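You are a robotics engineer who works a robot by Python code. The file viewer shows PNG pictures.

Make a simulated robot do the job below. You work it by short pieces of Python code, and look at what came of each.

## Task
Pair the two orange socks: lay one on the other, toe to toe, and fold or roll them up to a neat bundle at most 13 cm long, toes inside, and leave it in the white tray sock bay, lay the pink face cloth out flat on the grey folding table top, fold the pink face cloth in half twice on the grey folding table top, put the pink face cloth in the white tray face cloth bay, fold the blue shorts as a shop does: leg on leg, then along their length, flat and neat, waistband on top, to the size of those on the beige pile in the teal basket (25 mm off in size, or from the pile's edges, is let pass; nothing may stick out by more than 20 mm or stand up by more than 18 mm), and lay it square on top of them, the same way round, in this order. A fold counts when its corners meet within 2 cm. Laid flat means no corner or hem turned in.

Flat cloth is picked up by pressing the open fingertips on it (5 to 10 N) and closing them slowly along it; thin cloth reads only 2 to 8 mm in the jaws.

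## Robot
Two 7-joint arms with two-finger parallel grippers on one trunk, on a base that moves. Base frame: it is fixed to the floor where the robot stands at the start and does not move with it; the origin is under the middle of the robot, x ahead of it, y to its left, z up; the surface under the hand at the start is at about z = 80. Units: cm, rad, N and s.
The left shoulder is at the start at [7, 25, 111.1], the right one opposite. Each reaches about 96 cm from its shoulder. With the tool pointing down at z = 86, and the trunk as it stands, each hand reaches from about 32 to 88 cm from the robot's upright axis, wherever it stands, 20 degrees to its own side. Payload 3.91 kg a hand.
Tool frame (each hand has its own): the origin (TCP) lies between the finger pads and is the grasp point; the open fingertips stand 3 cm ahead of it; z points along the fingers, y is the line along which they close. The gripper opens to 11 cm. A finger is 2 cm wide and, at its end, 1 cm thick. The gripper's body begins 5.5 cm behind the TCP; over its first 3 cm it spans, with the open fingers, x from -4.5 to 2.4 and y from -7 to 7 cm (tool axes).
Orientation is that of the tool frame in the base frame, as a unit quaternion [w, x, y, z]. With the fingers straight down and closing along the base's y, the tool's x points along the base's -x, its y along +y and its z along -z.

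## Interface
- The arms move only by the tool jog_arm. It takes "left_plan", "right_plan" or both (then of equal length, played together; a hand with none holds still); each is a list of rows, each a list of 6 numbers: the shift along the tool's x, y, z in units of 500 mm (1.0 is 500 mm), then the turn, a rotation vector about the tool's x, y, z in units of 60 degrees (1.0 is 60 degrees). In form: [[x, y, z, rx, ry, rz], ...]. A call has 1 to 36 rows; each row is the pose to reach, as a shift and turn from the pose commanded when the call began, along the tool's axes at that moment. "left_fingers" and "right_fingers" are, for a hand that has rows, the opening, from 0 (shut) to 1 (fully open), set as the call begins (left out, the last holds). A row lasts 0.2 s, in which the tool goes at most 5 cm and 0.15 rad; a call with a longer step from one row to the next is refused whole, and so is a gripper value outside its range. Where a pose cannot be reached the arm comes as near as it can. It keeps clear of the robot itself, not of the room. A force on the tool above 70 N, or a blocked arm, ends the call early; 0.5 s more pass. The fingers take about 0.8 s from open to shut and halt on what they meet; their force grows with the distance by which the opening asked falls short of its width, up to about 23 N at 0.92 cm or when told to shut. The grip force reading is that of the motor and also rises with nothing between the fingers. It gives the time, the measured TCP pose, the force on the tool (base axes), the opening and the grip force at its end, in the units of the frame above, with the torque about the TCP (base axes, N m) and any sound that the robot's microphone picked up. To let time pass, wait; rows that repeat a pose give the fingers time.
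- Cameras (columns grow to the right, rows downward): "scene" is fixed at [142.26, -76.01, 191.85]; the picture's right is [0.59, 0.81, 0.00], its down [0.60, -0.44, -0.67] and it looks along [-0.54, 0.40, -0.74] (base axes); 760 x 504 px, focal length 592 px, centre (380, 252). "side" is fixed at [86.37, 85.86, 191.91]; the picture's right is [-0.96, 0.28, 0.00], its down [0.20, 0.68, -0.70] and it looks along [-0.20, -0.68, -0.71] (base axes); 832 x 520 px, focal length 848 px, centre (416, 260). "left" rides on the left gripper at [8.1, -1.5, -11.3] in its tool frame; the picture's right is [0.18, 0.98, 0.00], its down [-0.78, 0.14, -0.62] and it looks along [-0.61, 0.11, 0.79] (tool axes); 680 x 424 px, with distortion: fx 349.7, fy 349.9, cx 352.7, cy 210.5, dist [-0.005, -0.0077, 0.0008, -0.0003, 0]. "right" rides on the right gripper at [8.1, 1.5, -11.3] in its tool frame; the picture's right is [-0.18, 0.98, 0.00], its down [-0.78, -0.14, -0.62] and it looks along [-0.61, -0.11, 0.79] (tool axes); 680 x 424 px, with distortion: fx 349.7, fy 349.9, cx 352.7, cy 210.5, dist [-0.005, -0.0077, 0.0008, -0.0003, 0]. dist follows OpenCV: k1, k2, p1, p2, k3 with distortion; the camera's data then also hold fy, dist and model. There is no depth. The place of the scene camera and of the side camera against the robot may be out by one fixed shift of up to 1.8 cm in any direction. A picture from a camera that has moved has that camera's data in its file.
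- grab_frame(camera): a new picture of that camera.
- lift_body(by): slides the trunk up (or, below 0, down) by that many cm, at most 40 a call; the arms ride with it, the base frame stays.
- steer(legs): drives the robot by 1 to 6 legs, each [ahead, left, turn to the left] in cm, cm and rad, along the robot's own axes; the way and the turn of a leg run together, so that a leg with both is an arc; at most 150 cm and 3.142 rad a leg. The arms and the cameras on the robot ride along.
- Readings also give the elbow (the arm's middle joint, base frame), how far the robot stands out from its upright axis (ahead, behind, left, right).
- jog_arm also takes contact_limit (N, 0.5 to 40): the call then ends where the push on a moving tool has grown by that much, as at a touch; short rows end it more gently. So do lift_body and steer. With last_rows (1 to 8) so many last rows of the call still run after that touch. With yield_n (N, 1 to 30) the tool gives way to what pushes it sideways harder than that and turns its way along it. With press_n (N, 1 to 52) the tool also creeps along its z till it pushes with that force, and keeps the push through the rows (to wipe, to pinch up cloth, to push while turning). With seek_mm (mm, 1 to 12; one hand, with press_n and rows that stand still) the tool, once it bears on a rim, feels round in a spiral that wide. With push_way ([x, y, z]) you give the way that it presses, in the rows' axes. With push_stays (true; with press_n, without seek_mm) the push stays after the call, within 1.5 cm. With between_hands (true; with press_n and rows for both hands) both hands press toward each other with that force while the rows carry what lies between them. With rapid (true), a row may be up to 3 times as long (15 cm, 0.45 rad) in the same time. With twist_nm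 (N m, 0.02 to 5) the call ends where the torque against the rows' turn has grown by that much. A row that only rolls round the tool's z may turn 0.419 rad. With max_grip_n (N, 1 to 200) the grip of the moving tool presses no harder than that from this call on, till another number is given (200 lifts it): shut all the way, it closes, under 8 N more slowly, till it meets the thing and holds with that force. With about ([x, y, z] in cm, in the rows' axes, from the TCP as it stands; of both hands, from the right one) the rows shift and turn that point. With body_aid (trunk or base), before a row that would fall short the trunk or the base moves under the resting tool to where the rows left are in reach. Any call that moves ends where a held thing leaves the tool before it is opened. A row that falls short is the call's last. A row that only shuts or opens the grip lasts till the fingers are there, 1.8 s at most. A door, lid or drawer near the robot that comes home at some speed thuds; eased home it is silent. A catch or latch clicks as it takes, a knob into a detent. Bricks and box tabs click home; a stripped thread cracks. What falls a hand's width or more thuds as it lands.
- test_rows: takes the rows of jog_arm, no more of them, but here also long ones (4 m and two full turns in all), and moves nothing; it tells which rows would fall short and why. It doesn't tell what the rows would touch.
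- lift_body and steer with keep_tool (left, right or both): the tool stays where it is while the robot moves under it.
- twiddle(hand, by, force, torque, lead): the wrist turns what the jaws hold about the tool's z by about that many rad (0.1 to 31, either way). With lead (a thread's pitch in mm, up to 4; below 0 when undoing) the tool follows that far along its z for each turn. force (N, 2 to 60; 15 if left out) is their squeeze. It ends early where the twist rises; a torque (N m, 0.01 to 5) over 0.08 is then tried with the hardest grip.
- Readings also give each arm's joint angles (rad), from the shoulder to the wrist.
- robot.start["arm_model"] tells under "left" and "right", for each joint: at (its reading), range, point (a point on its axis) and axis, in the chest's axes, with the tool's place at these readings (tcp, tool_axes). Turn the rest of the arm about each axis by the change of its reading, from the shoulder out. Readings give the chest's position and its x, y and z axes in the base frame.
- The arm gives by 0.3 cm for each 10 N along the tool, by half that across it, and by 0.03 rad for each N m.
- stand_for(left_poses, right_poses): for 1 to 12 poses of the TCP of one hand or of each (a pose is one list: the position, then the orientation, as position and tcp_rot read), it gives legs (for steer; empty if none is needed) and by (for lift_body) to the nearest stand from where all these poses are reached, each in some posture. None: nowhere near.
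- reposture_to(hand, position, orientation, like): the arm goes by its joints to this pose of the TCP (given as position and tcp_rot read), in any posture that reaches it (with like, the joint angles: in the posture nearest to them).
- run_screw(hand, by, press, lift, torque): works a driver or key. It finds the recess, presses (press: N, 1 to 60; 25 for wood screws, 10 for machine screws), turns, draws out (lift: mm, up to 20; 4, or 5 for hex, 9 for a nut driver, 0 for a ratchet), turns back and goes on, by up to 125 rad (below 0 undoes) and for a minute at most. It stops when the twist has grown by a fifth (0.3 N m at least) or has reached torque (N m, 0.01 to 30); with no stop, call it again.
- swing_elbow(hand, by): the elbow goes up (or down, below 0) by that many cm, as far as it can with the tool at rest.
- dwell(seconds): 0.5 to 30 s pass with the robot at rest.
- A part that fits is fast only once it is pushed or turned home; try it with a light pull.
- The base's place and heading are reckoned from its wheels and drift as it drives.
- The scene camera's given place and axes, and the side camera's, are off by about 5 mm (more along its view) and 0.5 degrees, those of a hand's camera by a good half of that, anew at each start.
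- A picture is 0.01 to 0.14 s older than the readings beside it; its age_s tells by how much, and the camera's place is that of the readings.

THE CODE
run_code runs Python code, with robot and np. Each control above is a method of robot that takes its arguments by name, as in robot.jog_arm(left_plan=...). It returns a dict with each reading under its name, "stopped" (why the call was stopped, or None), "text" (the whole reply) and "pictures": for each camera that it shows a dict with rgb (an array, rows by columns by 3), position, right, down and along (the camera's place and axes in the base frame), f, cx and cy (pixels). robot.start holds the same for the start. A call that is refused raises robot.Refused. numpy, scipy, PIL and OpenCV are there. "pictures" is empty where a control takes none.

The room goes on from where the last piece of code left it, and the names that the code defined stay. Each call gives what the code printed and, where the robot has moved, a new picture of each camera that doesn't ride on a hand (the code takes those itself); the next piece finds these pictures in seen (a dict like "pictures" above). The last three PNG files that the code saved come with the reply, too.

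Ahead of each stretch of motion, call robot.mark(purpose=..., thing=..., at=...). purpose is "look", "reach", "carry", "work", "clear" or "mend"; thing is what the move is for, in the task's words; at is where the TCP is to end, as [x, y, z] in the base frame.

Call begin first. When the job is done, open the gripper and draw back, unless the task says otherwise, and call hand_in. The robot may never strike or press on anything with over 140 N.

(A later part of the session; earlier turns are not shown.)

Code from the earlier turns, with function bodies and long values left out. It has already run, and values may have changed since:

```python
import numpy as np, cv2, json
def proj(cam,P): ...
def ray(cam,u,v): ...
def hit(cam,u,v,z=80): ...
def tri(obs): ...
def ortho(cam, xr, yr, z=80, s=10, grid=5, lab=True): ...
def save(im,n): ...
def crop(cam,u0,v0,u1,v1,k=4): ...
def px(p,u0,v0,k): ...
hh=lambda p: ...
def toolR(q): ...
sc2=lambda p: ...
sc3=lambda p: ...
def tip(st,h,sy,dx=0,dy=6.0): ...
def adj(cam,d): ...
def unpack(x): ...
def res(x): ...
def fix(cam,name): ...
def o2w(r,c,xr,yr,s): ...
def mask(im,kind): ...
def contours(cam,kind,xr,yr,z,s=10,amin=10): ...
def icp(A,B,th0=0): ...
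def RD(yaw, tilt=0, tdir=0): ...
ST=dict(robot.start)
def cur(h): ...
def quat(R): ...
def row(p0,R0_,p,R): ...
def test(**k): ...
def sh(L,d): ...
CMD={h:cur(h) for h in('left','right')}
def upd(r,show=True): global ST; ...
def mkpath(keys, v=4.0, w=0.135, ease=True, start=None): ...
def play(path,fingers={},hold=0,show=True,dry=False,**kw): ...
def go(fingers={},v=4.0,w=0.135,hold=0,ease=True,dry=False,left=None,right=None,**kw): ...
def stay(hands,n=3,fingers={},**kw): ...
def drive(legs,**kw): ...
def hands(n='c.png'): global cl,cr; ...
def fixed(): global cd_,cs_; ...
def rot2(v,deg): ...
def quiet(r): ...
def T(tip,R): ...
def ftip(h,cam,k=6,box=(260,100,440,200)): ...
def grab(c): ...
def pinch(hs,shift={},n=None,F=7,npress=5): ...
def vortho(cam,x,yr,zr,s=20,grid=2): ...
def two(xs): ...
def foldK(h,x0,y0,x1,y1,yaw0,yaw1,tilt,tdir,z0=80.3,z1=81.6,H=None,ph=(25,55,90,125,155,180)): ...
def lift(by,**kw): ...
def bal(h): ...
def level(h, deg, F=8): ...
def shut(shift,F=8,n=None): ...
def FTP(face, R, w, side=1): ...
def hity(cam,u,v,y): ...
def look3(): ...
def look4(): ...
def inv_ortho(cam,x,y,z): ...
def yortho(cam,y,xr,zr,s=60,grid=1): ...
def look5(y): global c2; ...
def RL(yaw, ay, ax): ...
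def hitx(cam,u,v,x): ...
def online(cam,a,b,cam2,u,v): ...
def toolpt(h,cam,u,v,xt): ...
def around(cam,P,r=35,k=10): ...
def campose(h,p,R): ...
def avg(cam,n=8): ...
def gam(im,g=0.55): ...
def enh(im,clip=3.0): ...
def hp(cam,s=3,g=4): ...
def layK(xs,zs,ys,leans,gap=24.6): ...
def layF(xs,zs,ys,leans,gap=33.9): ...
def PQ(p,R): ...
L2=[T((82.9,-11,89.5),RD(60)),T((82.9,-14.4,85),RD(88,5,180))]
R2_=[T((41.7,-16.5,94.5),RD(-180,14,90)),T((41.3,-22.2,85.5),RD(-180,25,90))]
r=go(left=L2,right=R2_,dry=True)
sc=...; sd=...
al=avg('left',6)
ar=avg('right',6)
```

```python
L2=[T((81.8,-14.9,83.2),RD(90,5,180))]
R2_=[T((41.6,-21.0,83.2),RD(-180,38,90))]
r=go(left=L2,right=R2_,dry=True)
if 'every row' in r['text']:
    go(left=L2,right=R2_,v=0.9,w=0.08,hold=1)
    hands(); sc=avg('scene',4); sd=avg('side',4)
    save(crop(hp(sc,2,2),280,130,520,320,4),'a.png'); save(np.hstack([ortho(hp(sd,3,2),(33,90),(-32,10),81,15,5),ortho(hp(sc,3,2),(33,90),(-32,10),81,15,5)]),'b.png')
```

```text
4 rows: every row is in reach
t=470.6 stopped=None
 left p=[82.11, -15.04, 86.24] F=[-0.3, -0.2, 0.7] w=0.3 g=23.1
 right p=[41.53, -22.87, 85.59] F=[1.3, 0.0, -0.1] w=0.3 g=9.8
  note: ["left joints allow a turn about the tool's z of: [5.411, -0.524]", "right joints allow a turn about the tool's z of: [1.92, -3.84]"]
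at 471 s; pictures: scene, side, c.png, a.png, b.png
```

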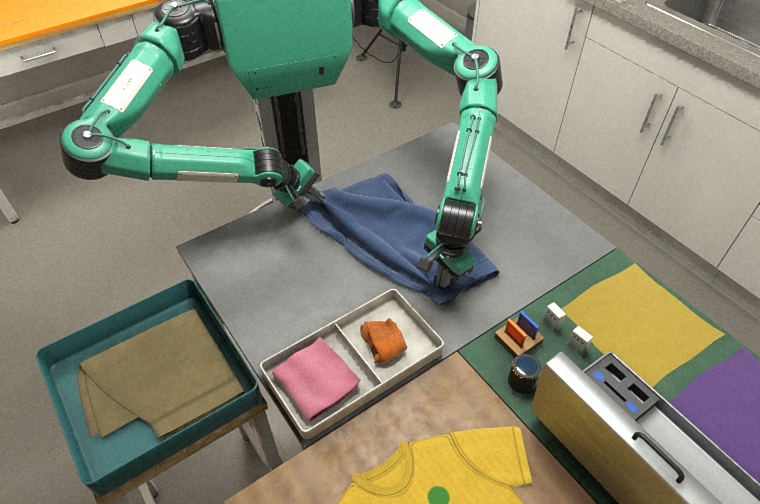

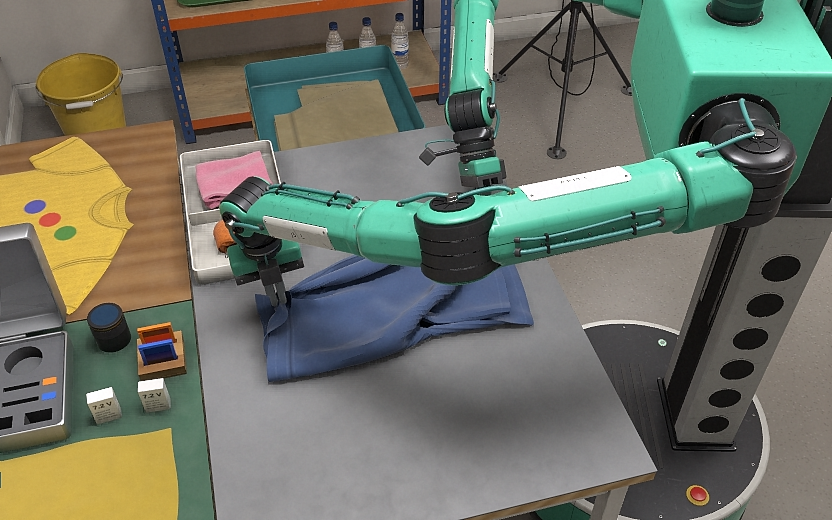

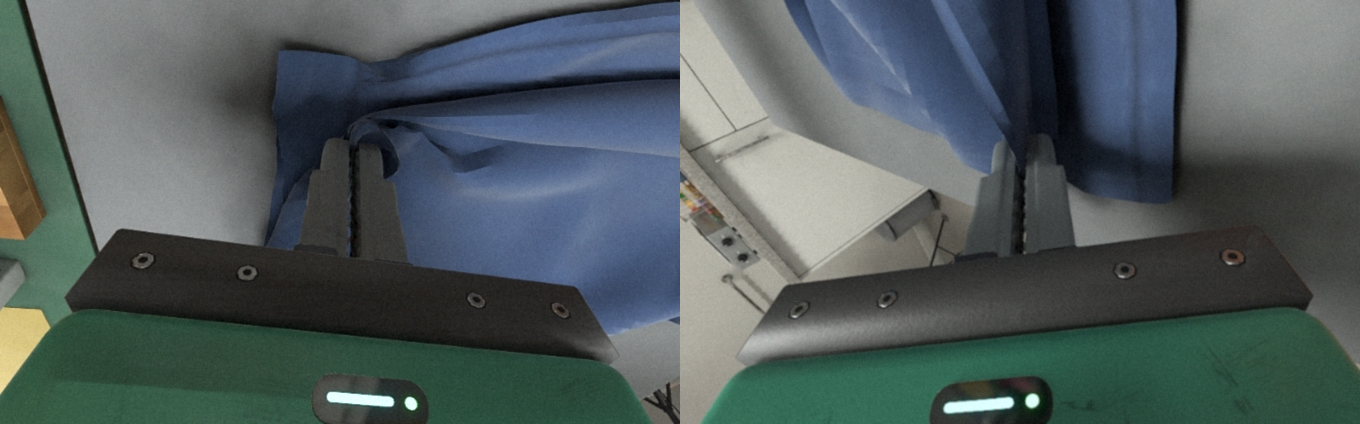

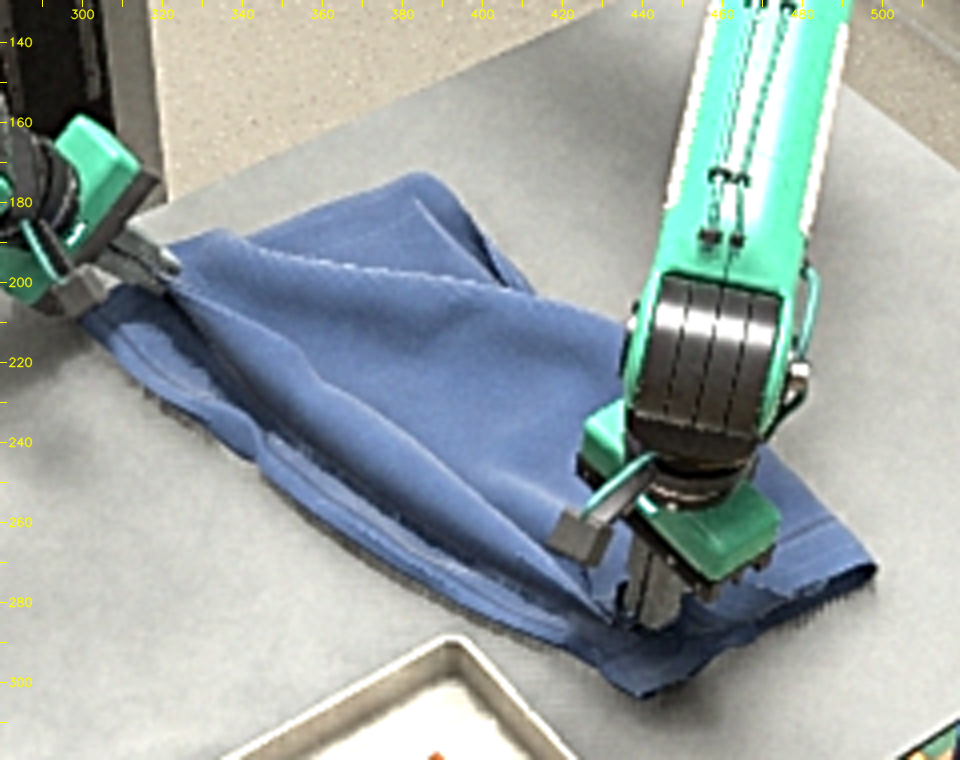

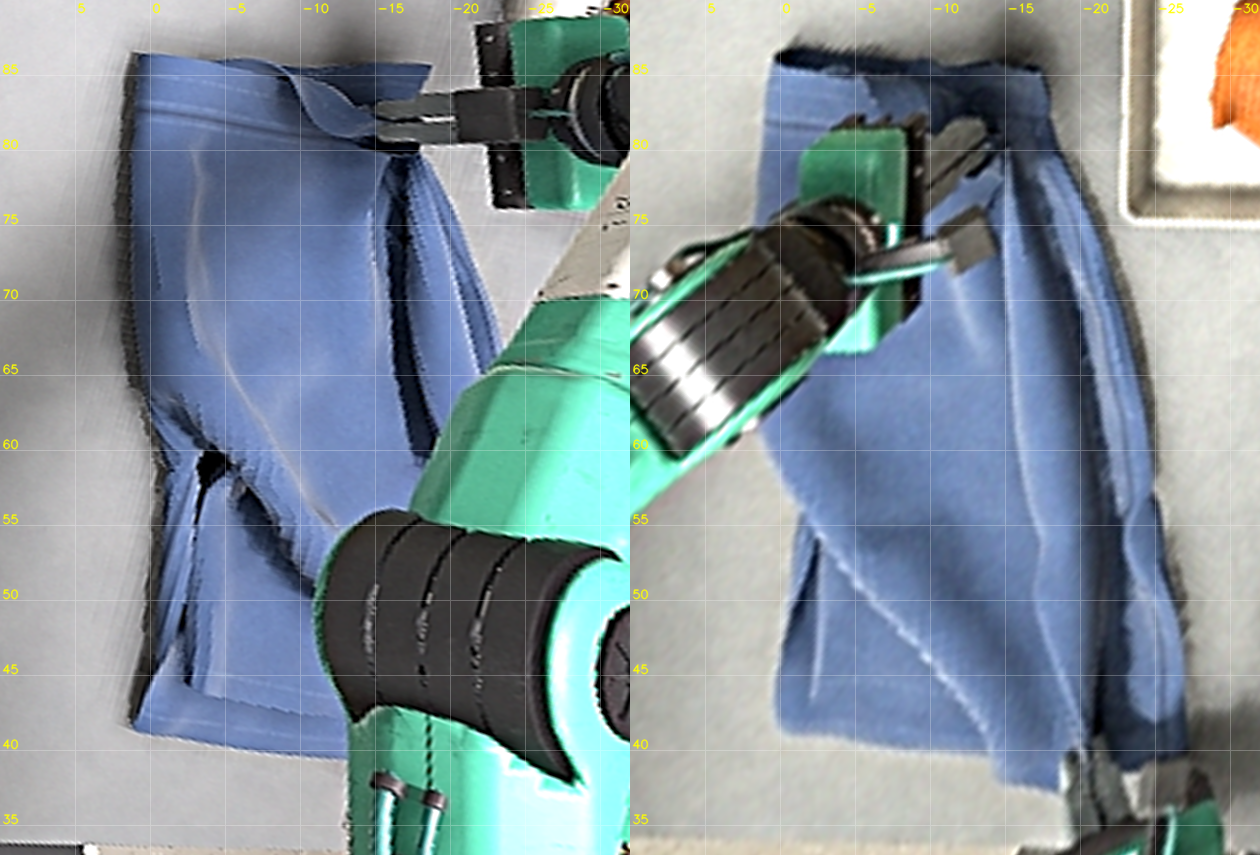

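```python
robot.mark(purpose='clear',thing='blue shorts',at=[52,-20,94])
go(left=[T((82.2,-15.2,82.2),RD(90,5,180))],right=[T((41.4,-21.6,82.0),RD(-180,38,90))],v=1,ease=False)
L=[T((83,-15.4,82.2),RD(90,5,180)),T((86.2,-15.8,82.6),RD(90,3,180)),T((86.5,-15,87),RD(88,0,180)),T((80,-8,93),RD(86))]
Rk=[T((41.4,-22.6,82.3),RD(-180,38,90)),T((41.2,-26,82.9),RD(-180,36,90)),T((42.5,-27,87),RD(-180,25,90)),T((52,-20,91.5),RD(-180,0,90))]
r=go(left=L,right=Rk,dry=True)
if 'every row' in r['text']:
    go(left=L,right=Rk,fingers={'left':2.8,'right':2.6},v=2.0)
    hands(); sc=avg('scene',4); sd=avg('side',4)
    save(crop(hp(sc,2,2),280,130,520,320,4),'a.png'); save(np.hstack([ortho(hp(sd,3,2),(33,90),(-32,10),81,15,5),ortho(hp(sc,3,2),(33,90),(-32,10),81,15,5)]),'b.png')
```

```text
t=471.4 stopped=None
 left p=[82.46, -15.42, 85.25] F=[-1.5, -0.4, 1.0] w=0.3 g=22.8
 right p=[41.34, -23.51, 84.34] F=[2.3, 0.4, 0.2] w=0.3 g=9.7
  note: ["left joints allow a turn about the tool's z of: [5.411, -0.524]", "right joints allow a turn about the tool's z of: [3.142, -3.84]"]
8 rows: every row is in reach
t=475.4 stopped=None
 left p=[79.98, -8.13, 96.0] F=[0.3, 0.0, 0.7] w=2.8 g=0.1
 right p=[51.9, -20.02, 94.55] F=[0.1, 0.3, -0.1] w=2.6 g=0.1
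  note: ["left joints allow a turn about the tool's z of: [5.411, -0.524]", "right joints allow a turn about the tool's z of: [1.745, -4.189]"]
at 475 s; pictures: scene, side, c.png, a.png, b.png
```

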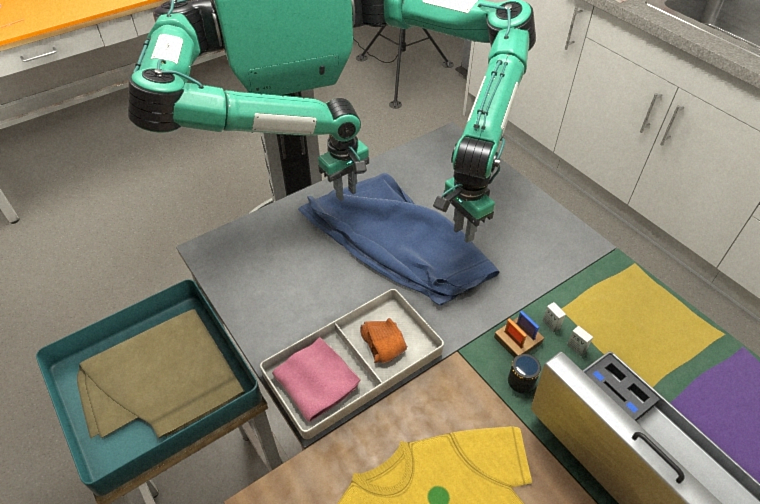

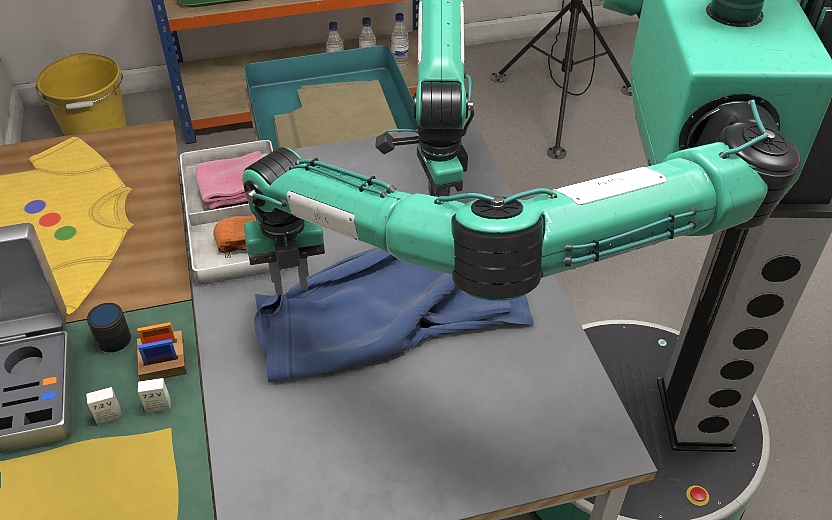

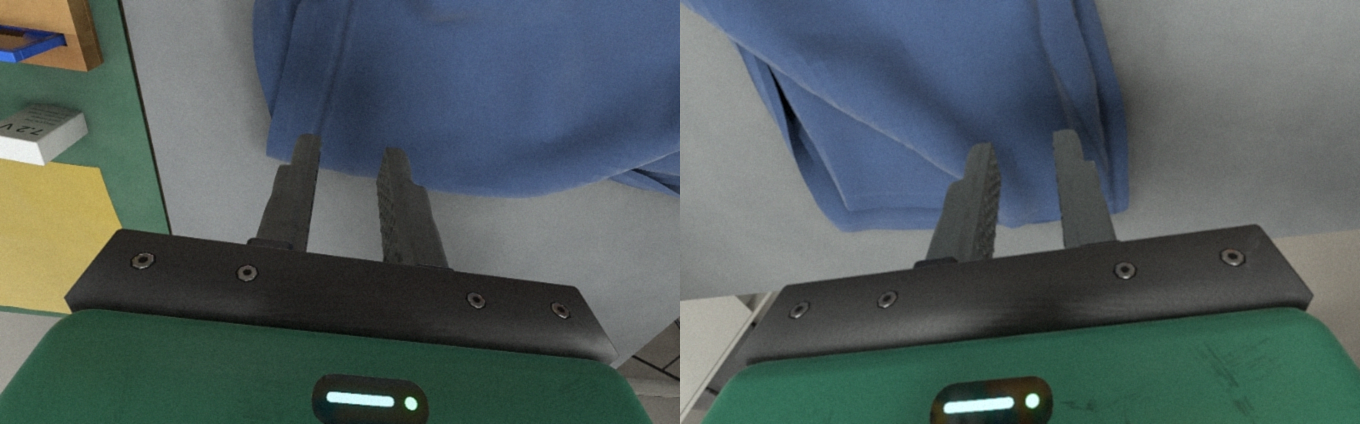

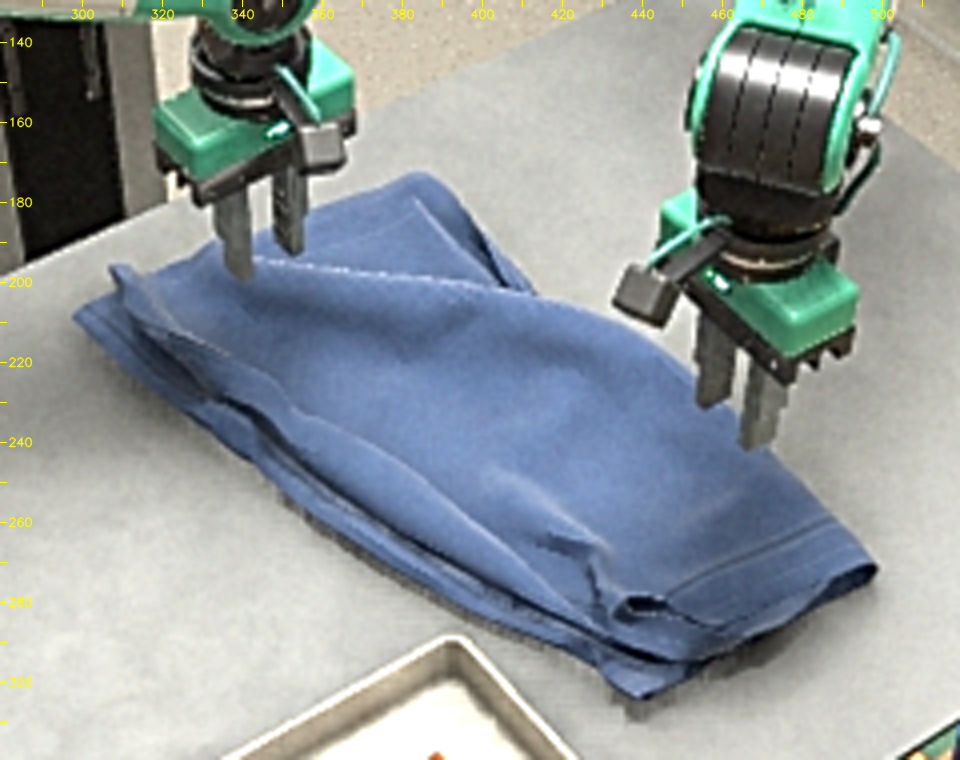

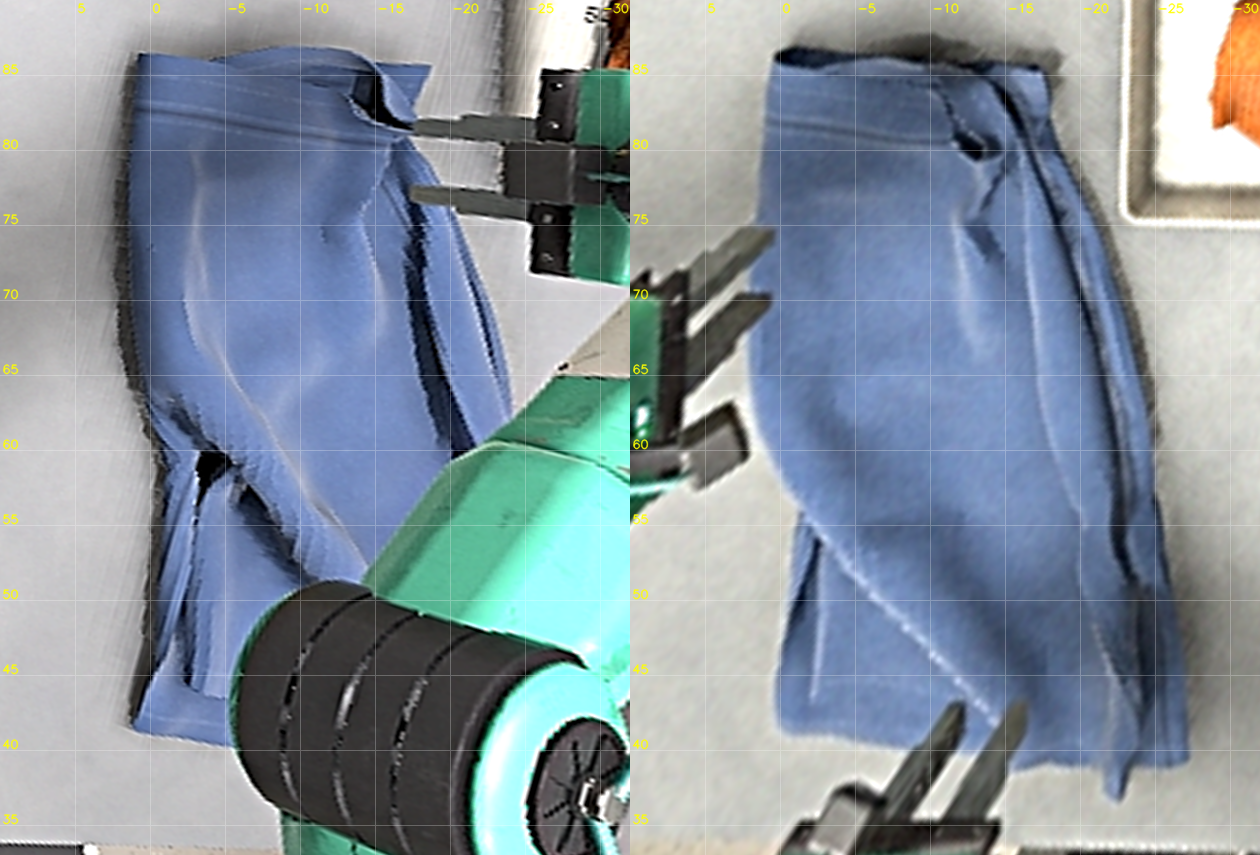

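```python
al=avg('left',6); ar=avg('right',8); sc=avg('scene',10); sd=avg('side',10)
save(crop(hp(ar,4,2.5),20,0,480,250,3),'a.png'); save(np.hstack([crop(hp(sc,2,2),405,245,505,315,7),crop(hp(sd,2,2),245,270,325,352,6)[:490]]),'b.png'); save(crop(hp(sd,2,2),380,255,545,365,7),'d.png')
```

```text
at 475 s; pictures: a.png, b.png, d.png
```

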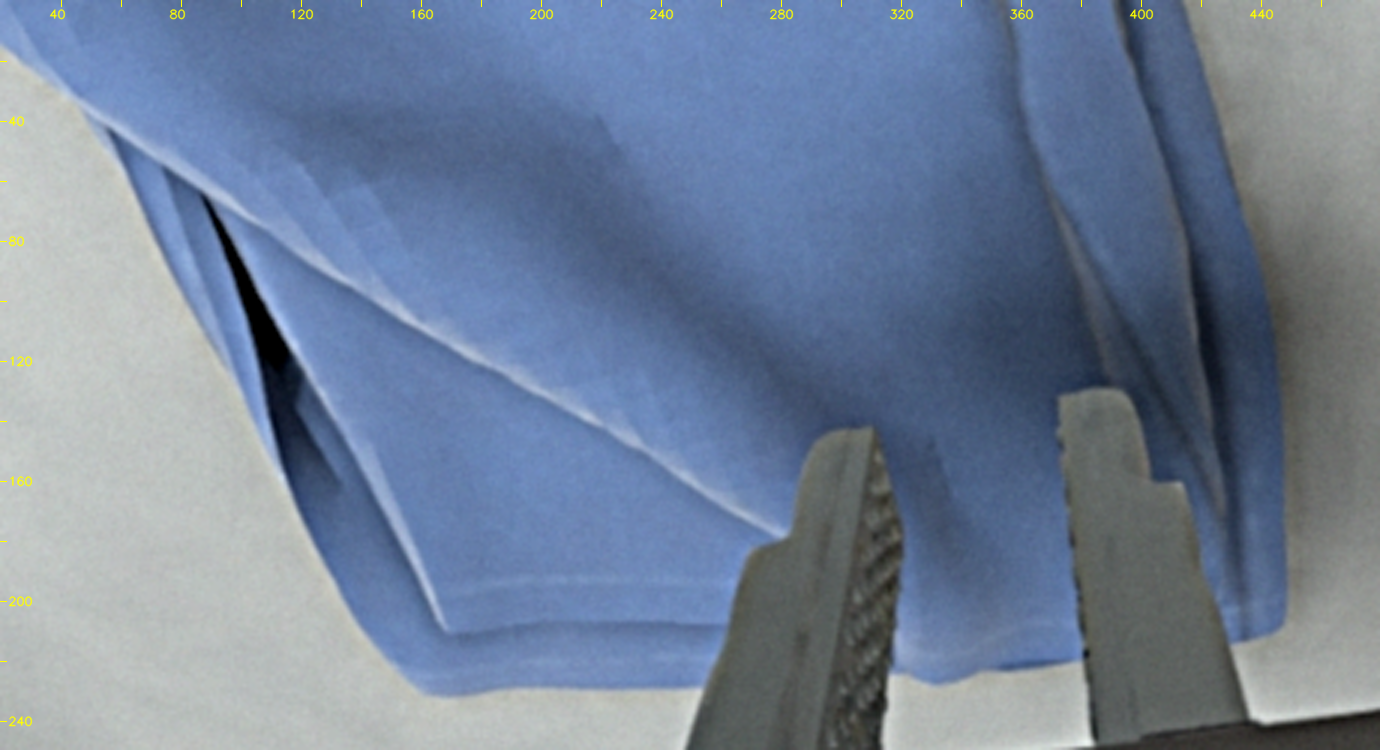

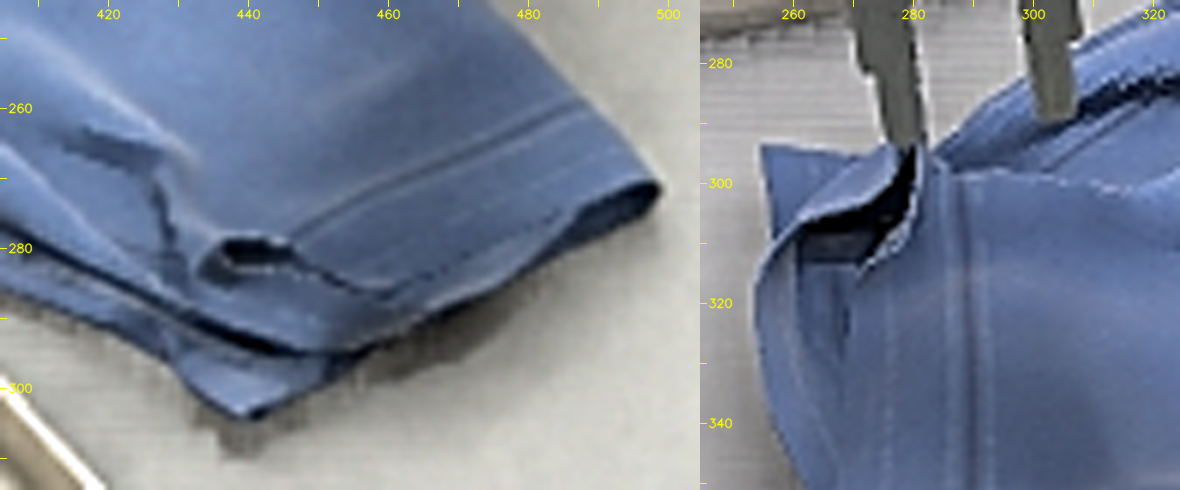

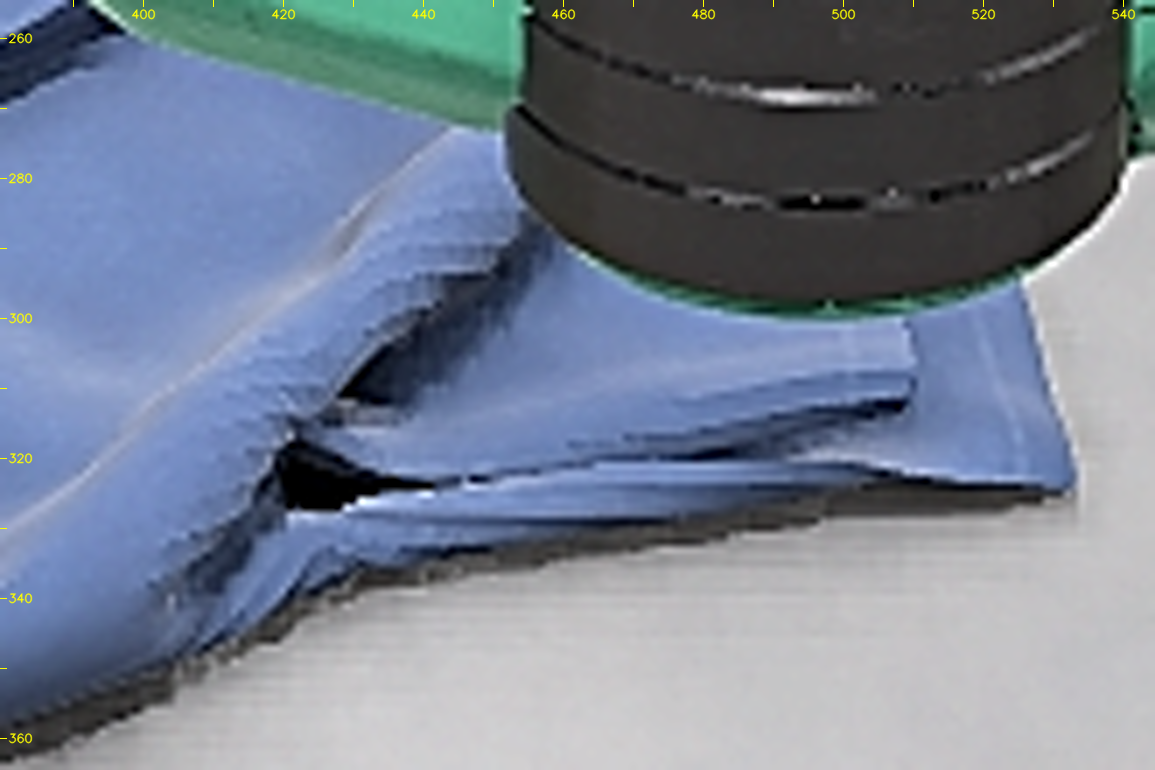

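```python
def curvetri(camA,ptsA,camB,curveB,zs=np.arange(80,90,0.05)):
    cb=np.array(curveB,float); dense=np.vstack([np.linspace(cb[i],cb[i+1],40) for i in range(len(cb)-1)])
    out=[]
    for uv in ptsA:
        P=np.array([hit(camA,*uv,z) for z in zs]); q=proj(camB,P)
        d=np.linalg.norm(q[:,None]-dense[None],axis=2).min(1); i=d.argmin(); out.append((np.round(P[i],1).tolist(),round(float(d[i]),1)))
    return out
seam_sc=[(309,197),(315,203),(332,214),(346,224),(355,235),(385,253),(405,267),(422,282)]
print('seam',curvetri(ar,[(395,128),(372,75),(362,45),(354,0)],sc,seam_sc))
print('seam side',curvetri(sd,[(300,288),(330,275),(360,262)],sc,seam_sc))
print('pleat',curvetri(ar,[(280,178),(200,130),(130,88),(50,38)],sc,[(343,195),(370,197),(400,201),(425,208),(440,217)]))
print('B tip',tri([(sc,433,283),(sd,278,294)]),'B top',tri([(sc,441,279),(sd,280,304)]),'G band',tri([(sc,459,287),(sd,261,313)]),'C',tri([(sc,440,304),(sd,255,294)]))
print('hem corner',hit(sc,308,196,83),hit(sc,308,196,84.5),'lower',hit(sc,298,209,80.5), 'inner up',tri([(ar,168,210),(sd,509,312)]),'inner low',tri([(ar,162,230),(sd,533,324)]))
```

```text
seam [([49.5, -22.7, 84.3], 0.1), ([53.0, -21.7, 83.7], 0.1), ([54.7, -21.4, 83.1], 0.1), ([57.0, -21.3, 82.6], 0.1)]
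seam side [([77.8, -17.0, 81.9], 0.2), ([72.2, -18.0, 82.7], 0.1), ([66.5, -19.3, 83.1], 0.2)]
pleat [([46.7, -13.7, 83.6], 0.1), ([51.8, -10.0, 84.6], 0.1), ([55.2, -7.1, 84.8], 0.1), ([58.6, -2.7, 83.0], 0.1)]
B tip (array([ 81.42418852, -15.78384234,  83.1828734 ]), [0.42, 0.42]) B top (array([ 81.51131797, -13.47847271,  83.07709383]), [0.39, 0.39]) G band (array([ 85.35583313, -11.87103895,  83.27716743]), [0.09, 0.09]) C (array([ 85.69981185, -17.74907922,  81.89266569]), [0.13, 0.13])
hem corner [ 38.69927854 -23.42468037  83.        ] [ 40.15451691 -24.16395641  84.5       ] lower [ 38.97896819 -26.96913435  80.5       ] inner up (array([44.33134902, -2.17432323, 81.58418128]), [0.21, 0.21]) inner low (array([41.13233058,  0.65887054, 80.39856695]), [0.01, 0.01])
at 475 s; pictures: none, as the robot has not moved
```

```python
robot.mark(purpose='mend',thing='blue shorts',at=[43.5,-5.5,84])
L=[T((73,-3.2,86),RD(88)),T((72,-2.6,81.1),RD(90))]
Rk=[T((48.5,-9,88),RD(-180)),T((47.6,-7.0,81.3),RD(-180))]
r=go(left=L,right=Rk,dry=True)
if 'every row' in r['text']:
    go(left=L,right=Rk,fingers={'left':6,'right':3.6},v=3)
    stay(['left'],4,press_n=9,push_stays=True)
    print(bal('left'),ST['right_wrist_force'])
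    hands(); ar=avg('right',4); save(crop(hp(ar,4,2.5),120,0,560,260,3),'a.png')
```

```text
7 rows: every row is in reach
t=477.7 stopped=None
 left p=[71.99, -2.69, 84.07] F=[0.1, 0.0, 1.1] w=6.0 g=0.3
 right p=[47.5, -7.01, 84.26] F=[0.2, 0.1, 0.1] w=3.6 g=0.1
  note: ["left joints allow a turn about the tool's z of: [5.76, -0.175]", "right joints allow a turn about the tool's z of: [1.396, -4.538]"]
t=478.8 stopped=None
 left p=[71.96, -2.77, 83.36] F=[0.5, -0.7, 5.2] w=6.0 g=0.0
 right p=[47.49, -7.02, 84.32] F=[0.1, 0.0, 0.0] w=3.6 g=0.0
  note: ["left joints allow a turn about the tool's z of: [5.76, -0.175]"]
(array([-0.59,  1.24]), array([-1.,  0.,  0.])) [0.1, 0.0, 0.0]
at 479 s; pictures: scene, side, c.png, a.png
```

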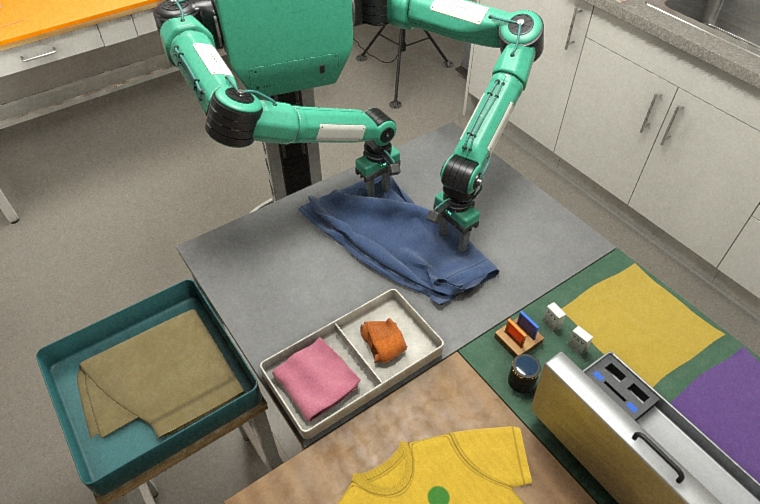

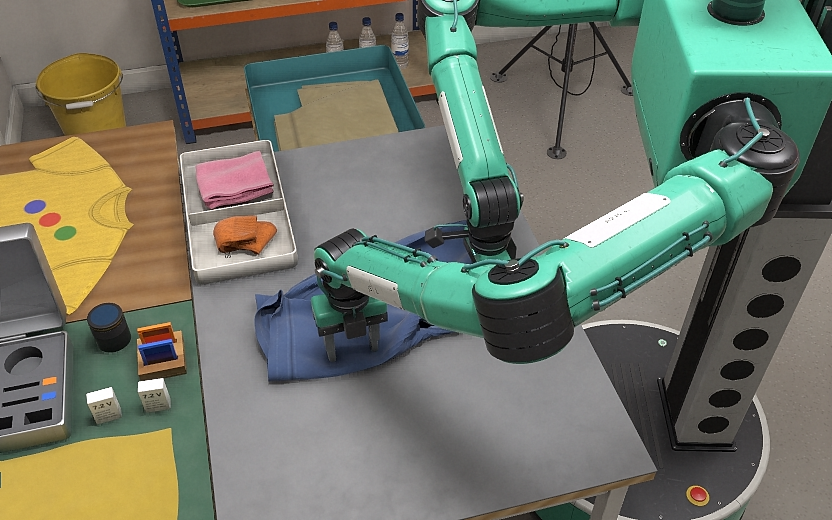

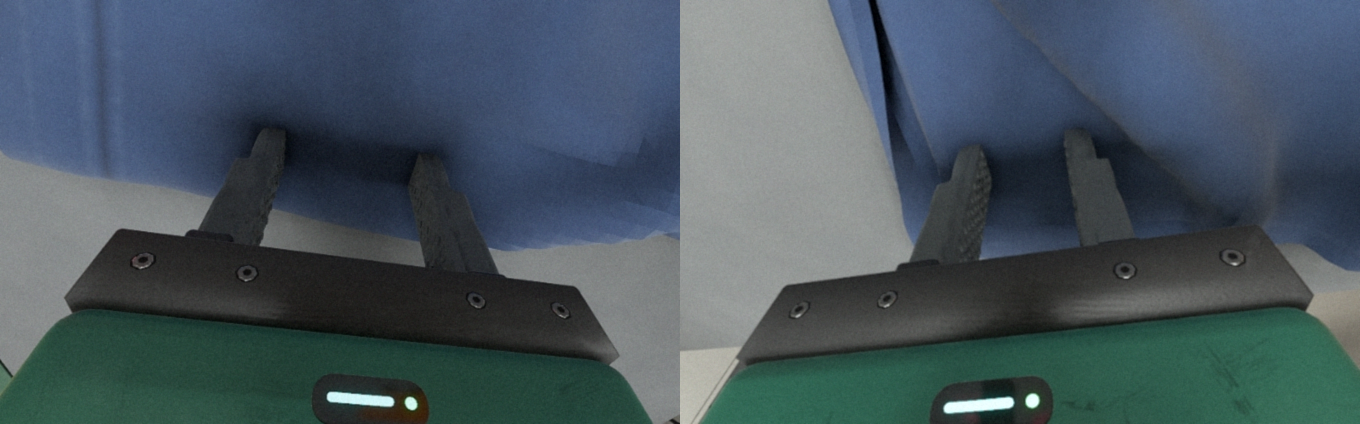

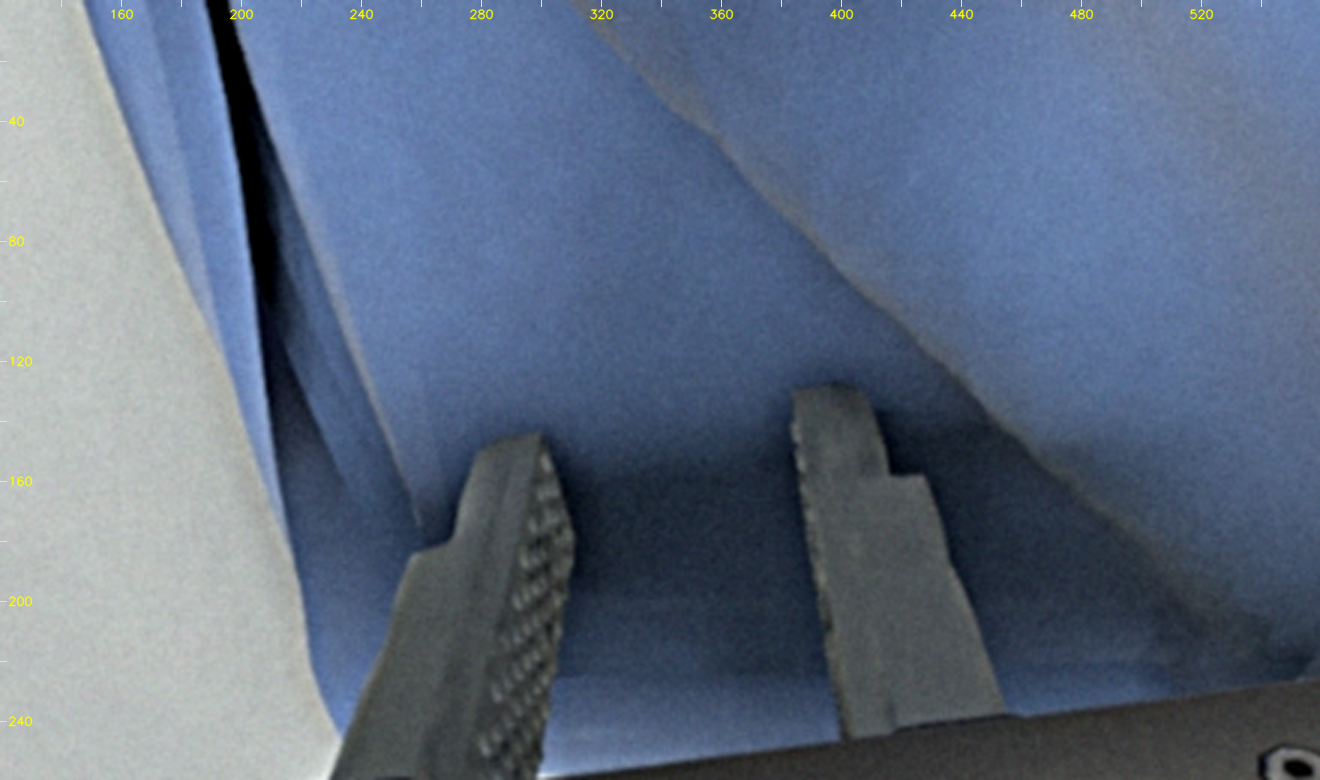

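```python
p,R=CMD['right']
go(right=[(np.array([47.6,-7.0,83.72]),R)],v=0.4,hold=1)
p,R=CMD['right']
play({'right':[(p+np.array([-4.2,1.6,0])*max(0,(i-1))/8,R) for i in range(10)]},press_n=2.5)
hands(); ar=avg('right',4); sc=avg('scene',4); sd=avg('side',4)
save(crop(hp(ar,4,2.5),120,0,560,260,3),'a.png'); save(crop(hp(sc,2,2),280,130,520,320,4),'b.png')
```

```text
t=479.6 stopped=None
 left p=[71.96, -2.79, 83.32] F=[0.4, 0.6, 8.7] w=6.0 g=0.0
 right p=[47.49, -7.06, 83.8] F=[-0.2, 0.3, 0.4] w=3.6 g=0.0
  note: ["right joints allow a turn about the tool's z of: [1.396, -4.538]"]
t=482.0 stopped=None
 left p=[71.97, -2.8, 83.32] F=[-0.3, 0.7, 9.0] w=6.0 g=0.3
 right p=[43.27, -5.43, 83.62] F=[1.9, -0.2, 2.1] w=3.6 g=0.1
  note: ["right joints allow a turn about the tool's z of: [1.396, -4.538]"]
at 482 s; pictures: scene, side, c.png, a.png, b.png
```

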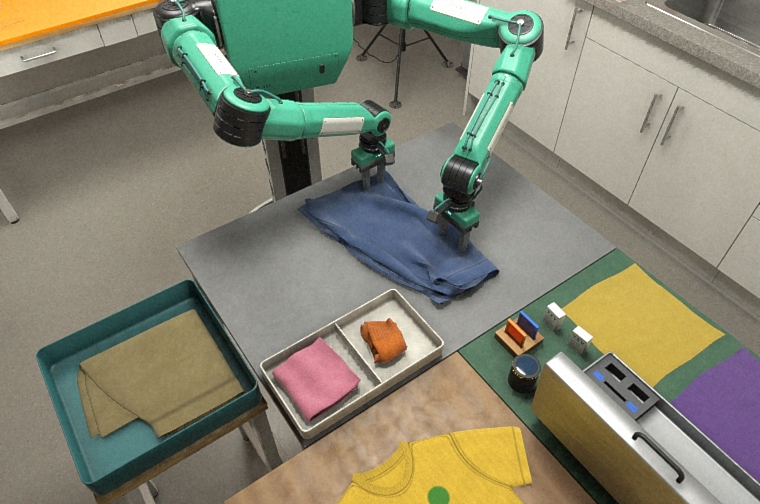

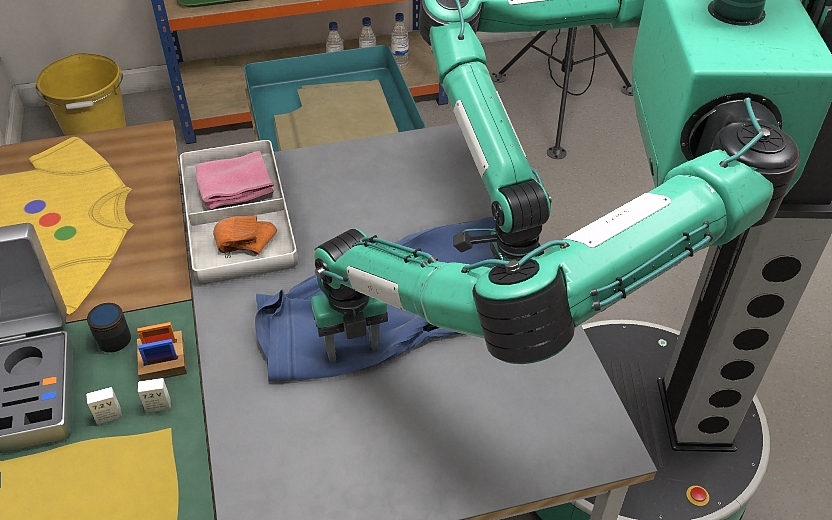

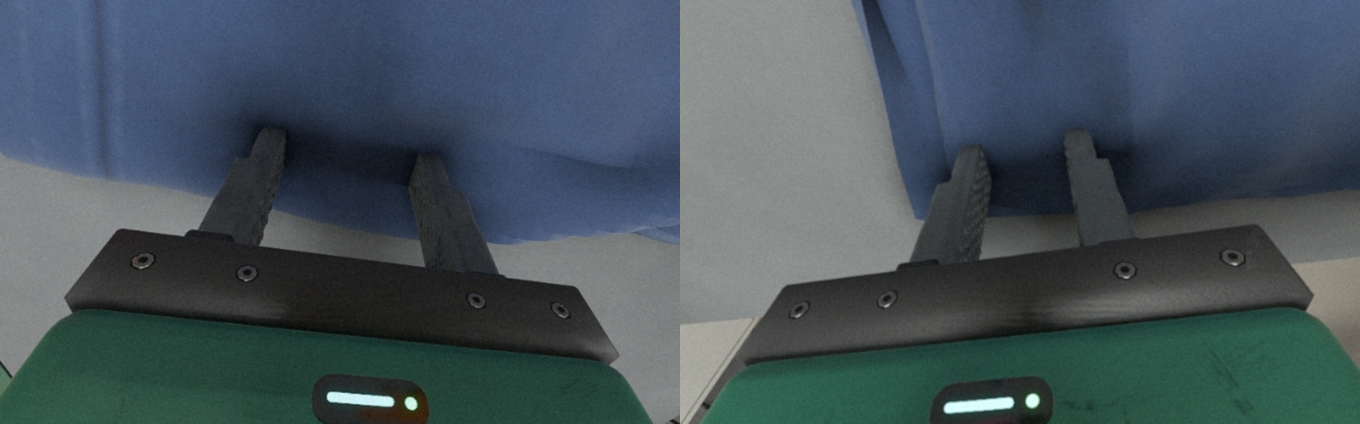

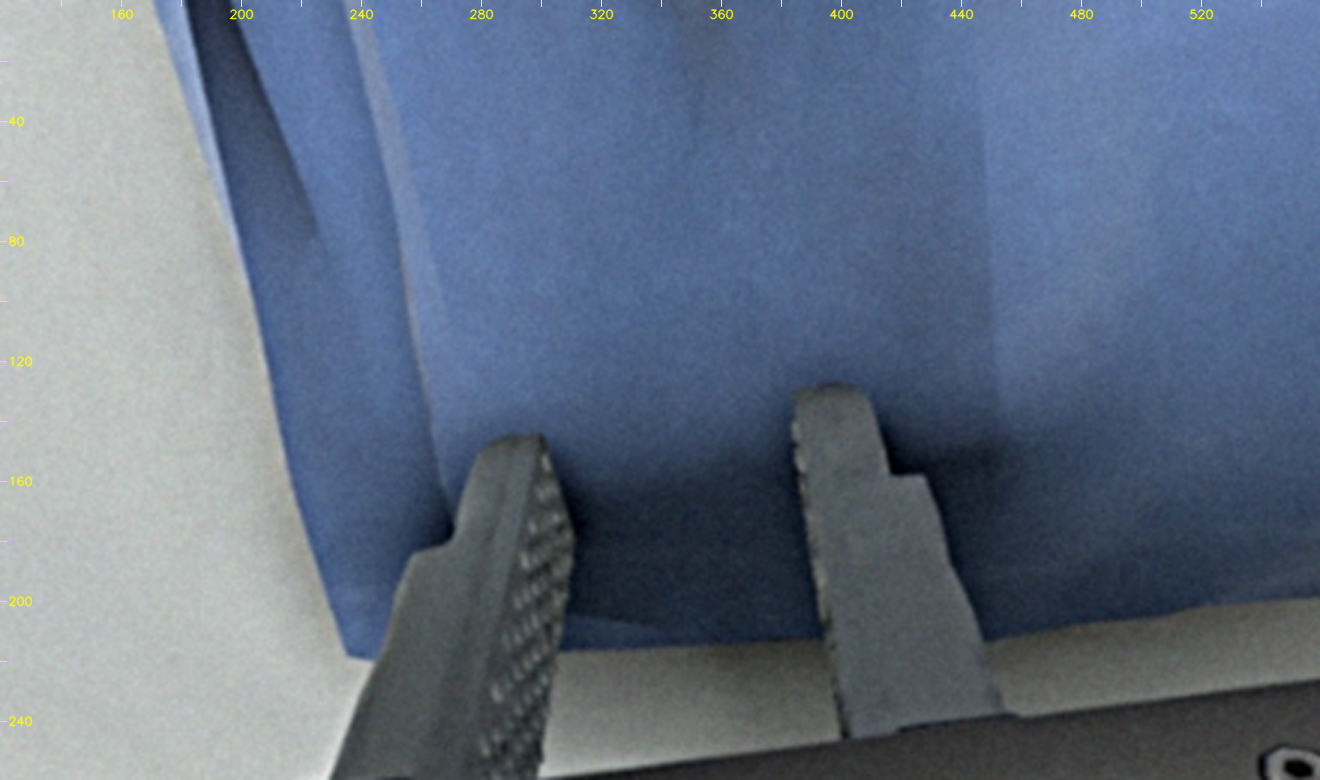

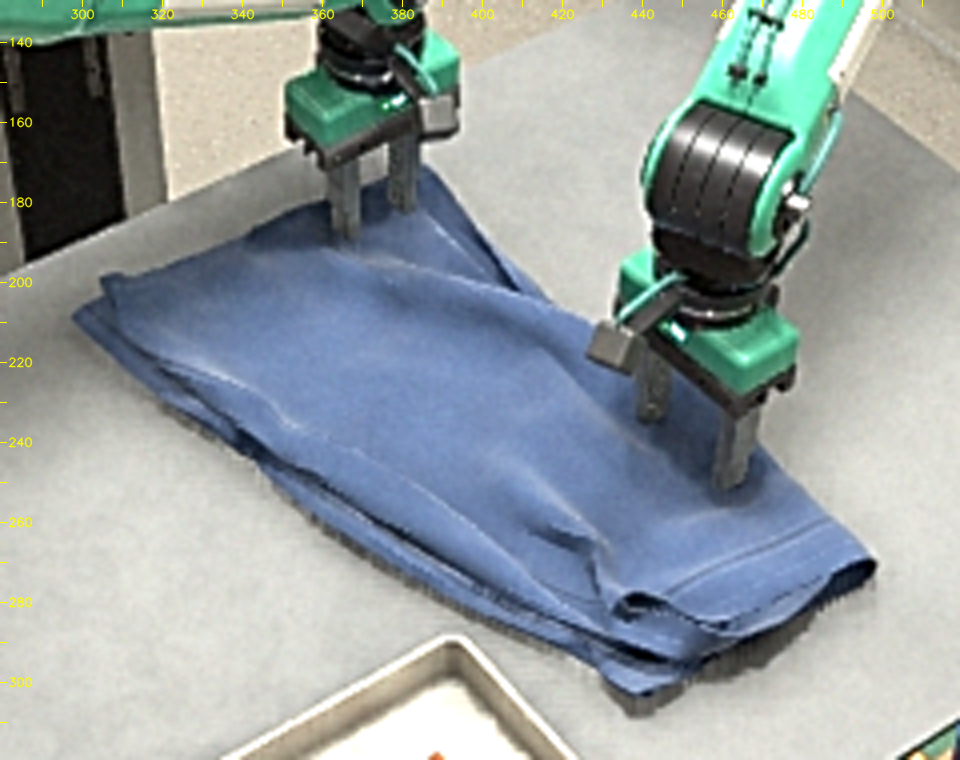

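```python
robot.mark(purpose='mend',thing='blue shorts',at=[81,-15,90])
L=[T((72,-2.8,83.5),RD(90)),T((77,-9,88),RD(90)),T((81,-15,87.5),RD(90))]
Rk=[T((43.3,-5.4,84),RD(-180)),T((49,-13,89),RD(-205)),T((56,-22,90),RD(-240))]
r=go(left=L,right=Rk,dry=True)
if 'every row' in r['text']:
    go(left=L,right=Rk,v=3)
    hands(); al=avg('left',6); sc=avg('scene',6); sd=avg('side',6)
    save(crop(hp(al,4,2.5),200,40,560,270,4),'a.png'); save(np.hstack([ortho(hp(sd,3,2),(33,90),(-32,10),81,15,5),ortho(hp(sc,3,2),(33,90),(-32,10),81,15,5)]),'b.png')
```

```text
11 rows: every row is in reach
t=484.9 stopped=None
 left p=[81.04, -14.99, 90.22] F=[0.2, -0.2, 0.5] w=6.0 g=0.1
 right p=[56.08, -22.1, 92.93] F=[0.1, 0.1, -0.2] w=3.6 g=0.0
  note: ["left joints allow a turn about the tool's z of: [5.585, -0.349]", "right joints allow a turn about the tool's z of: [0.873, -5.061]"]
at 485 s; pictures: scene, side, c.png, a.png, b.png
```

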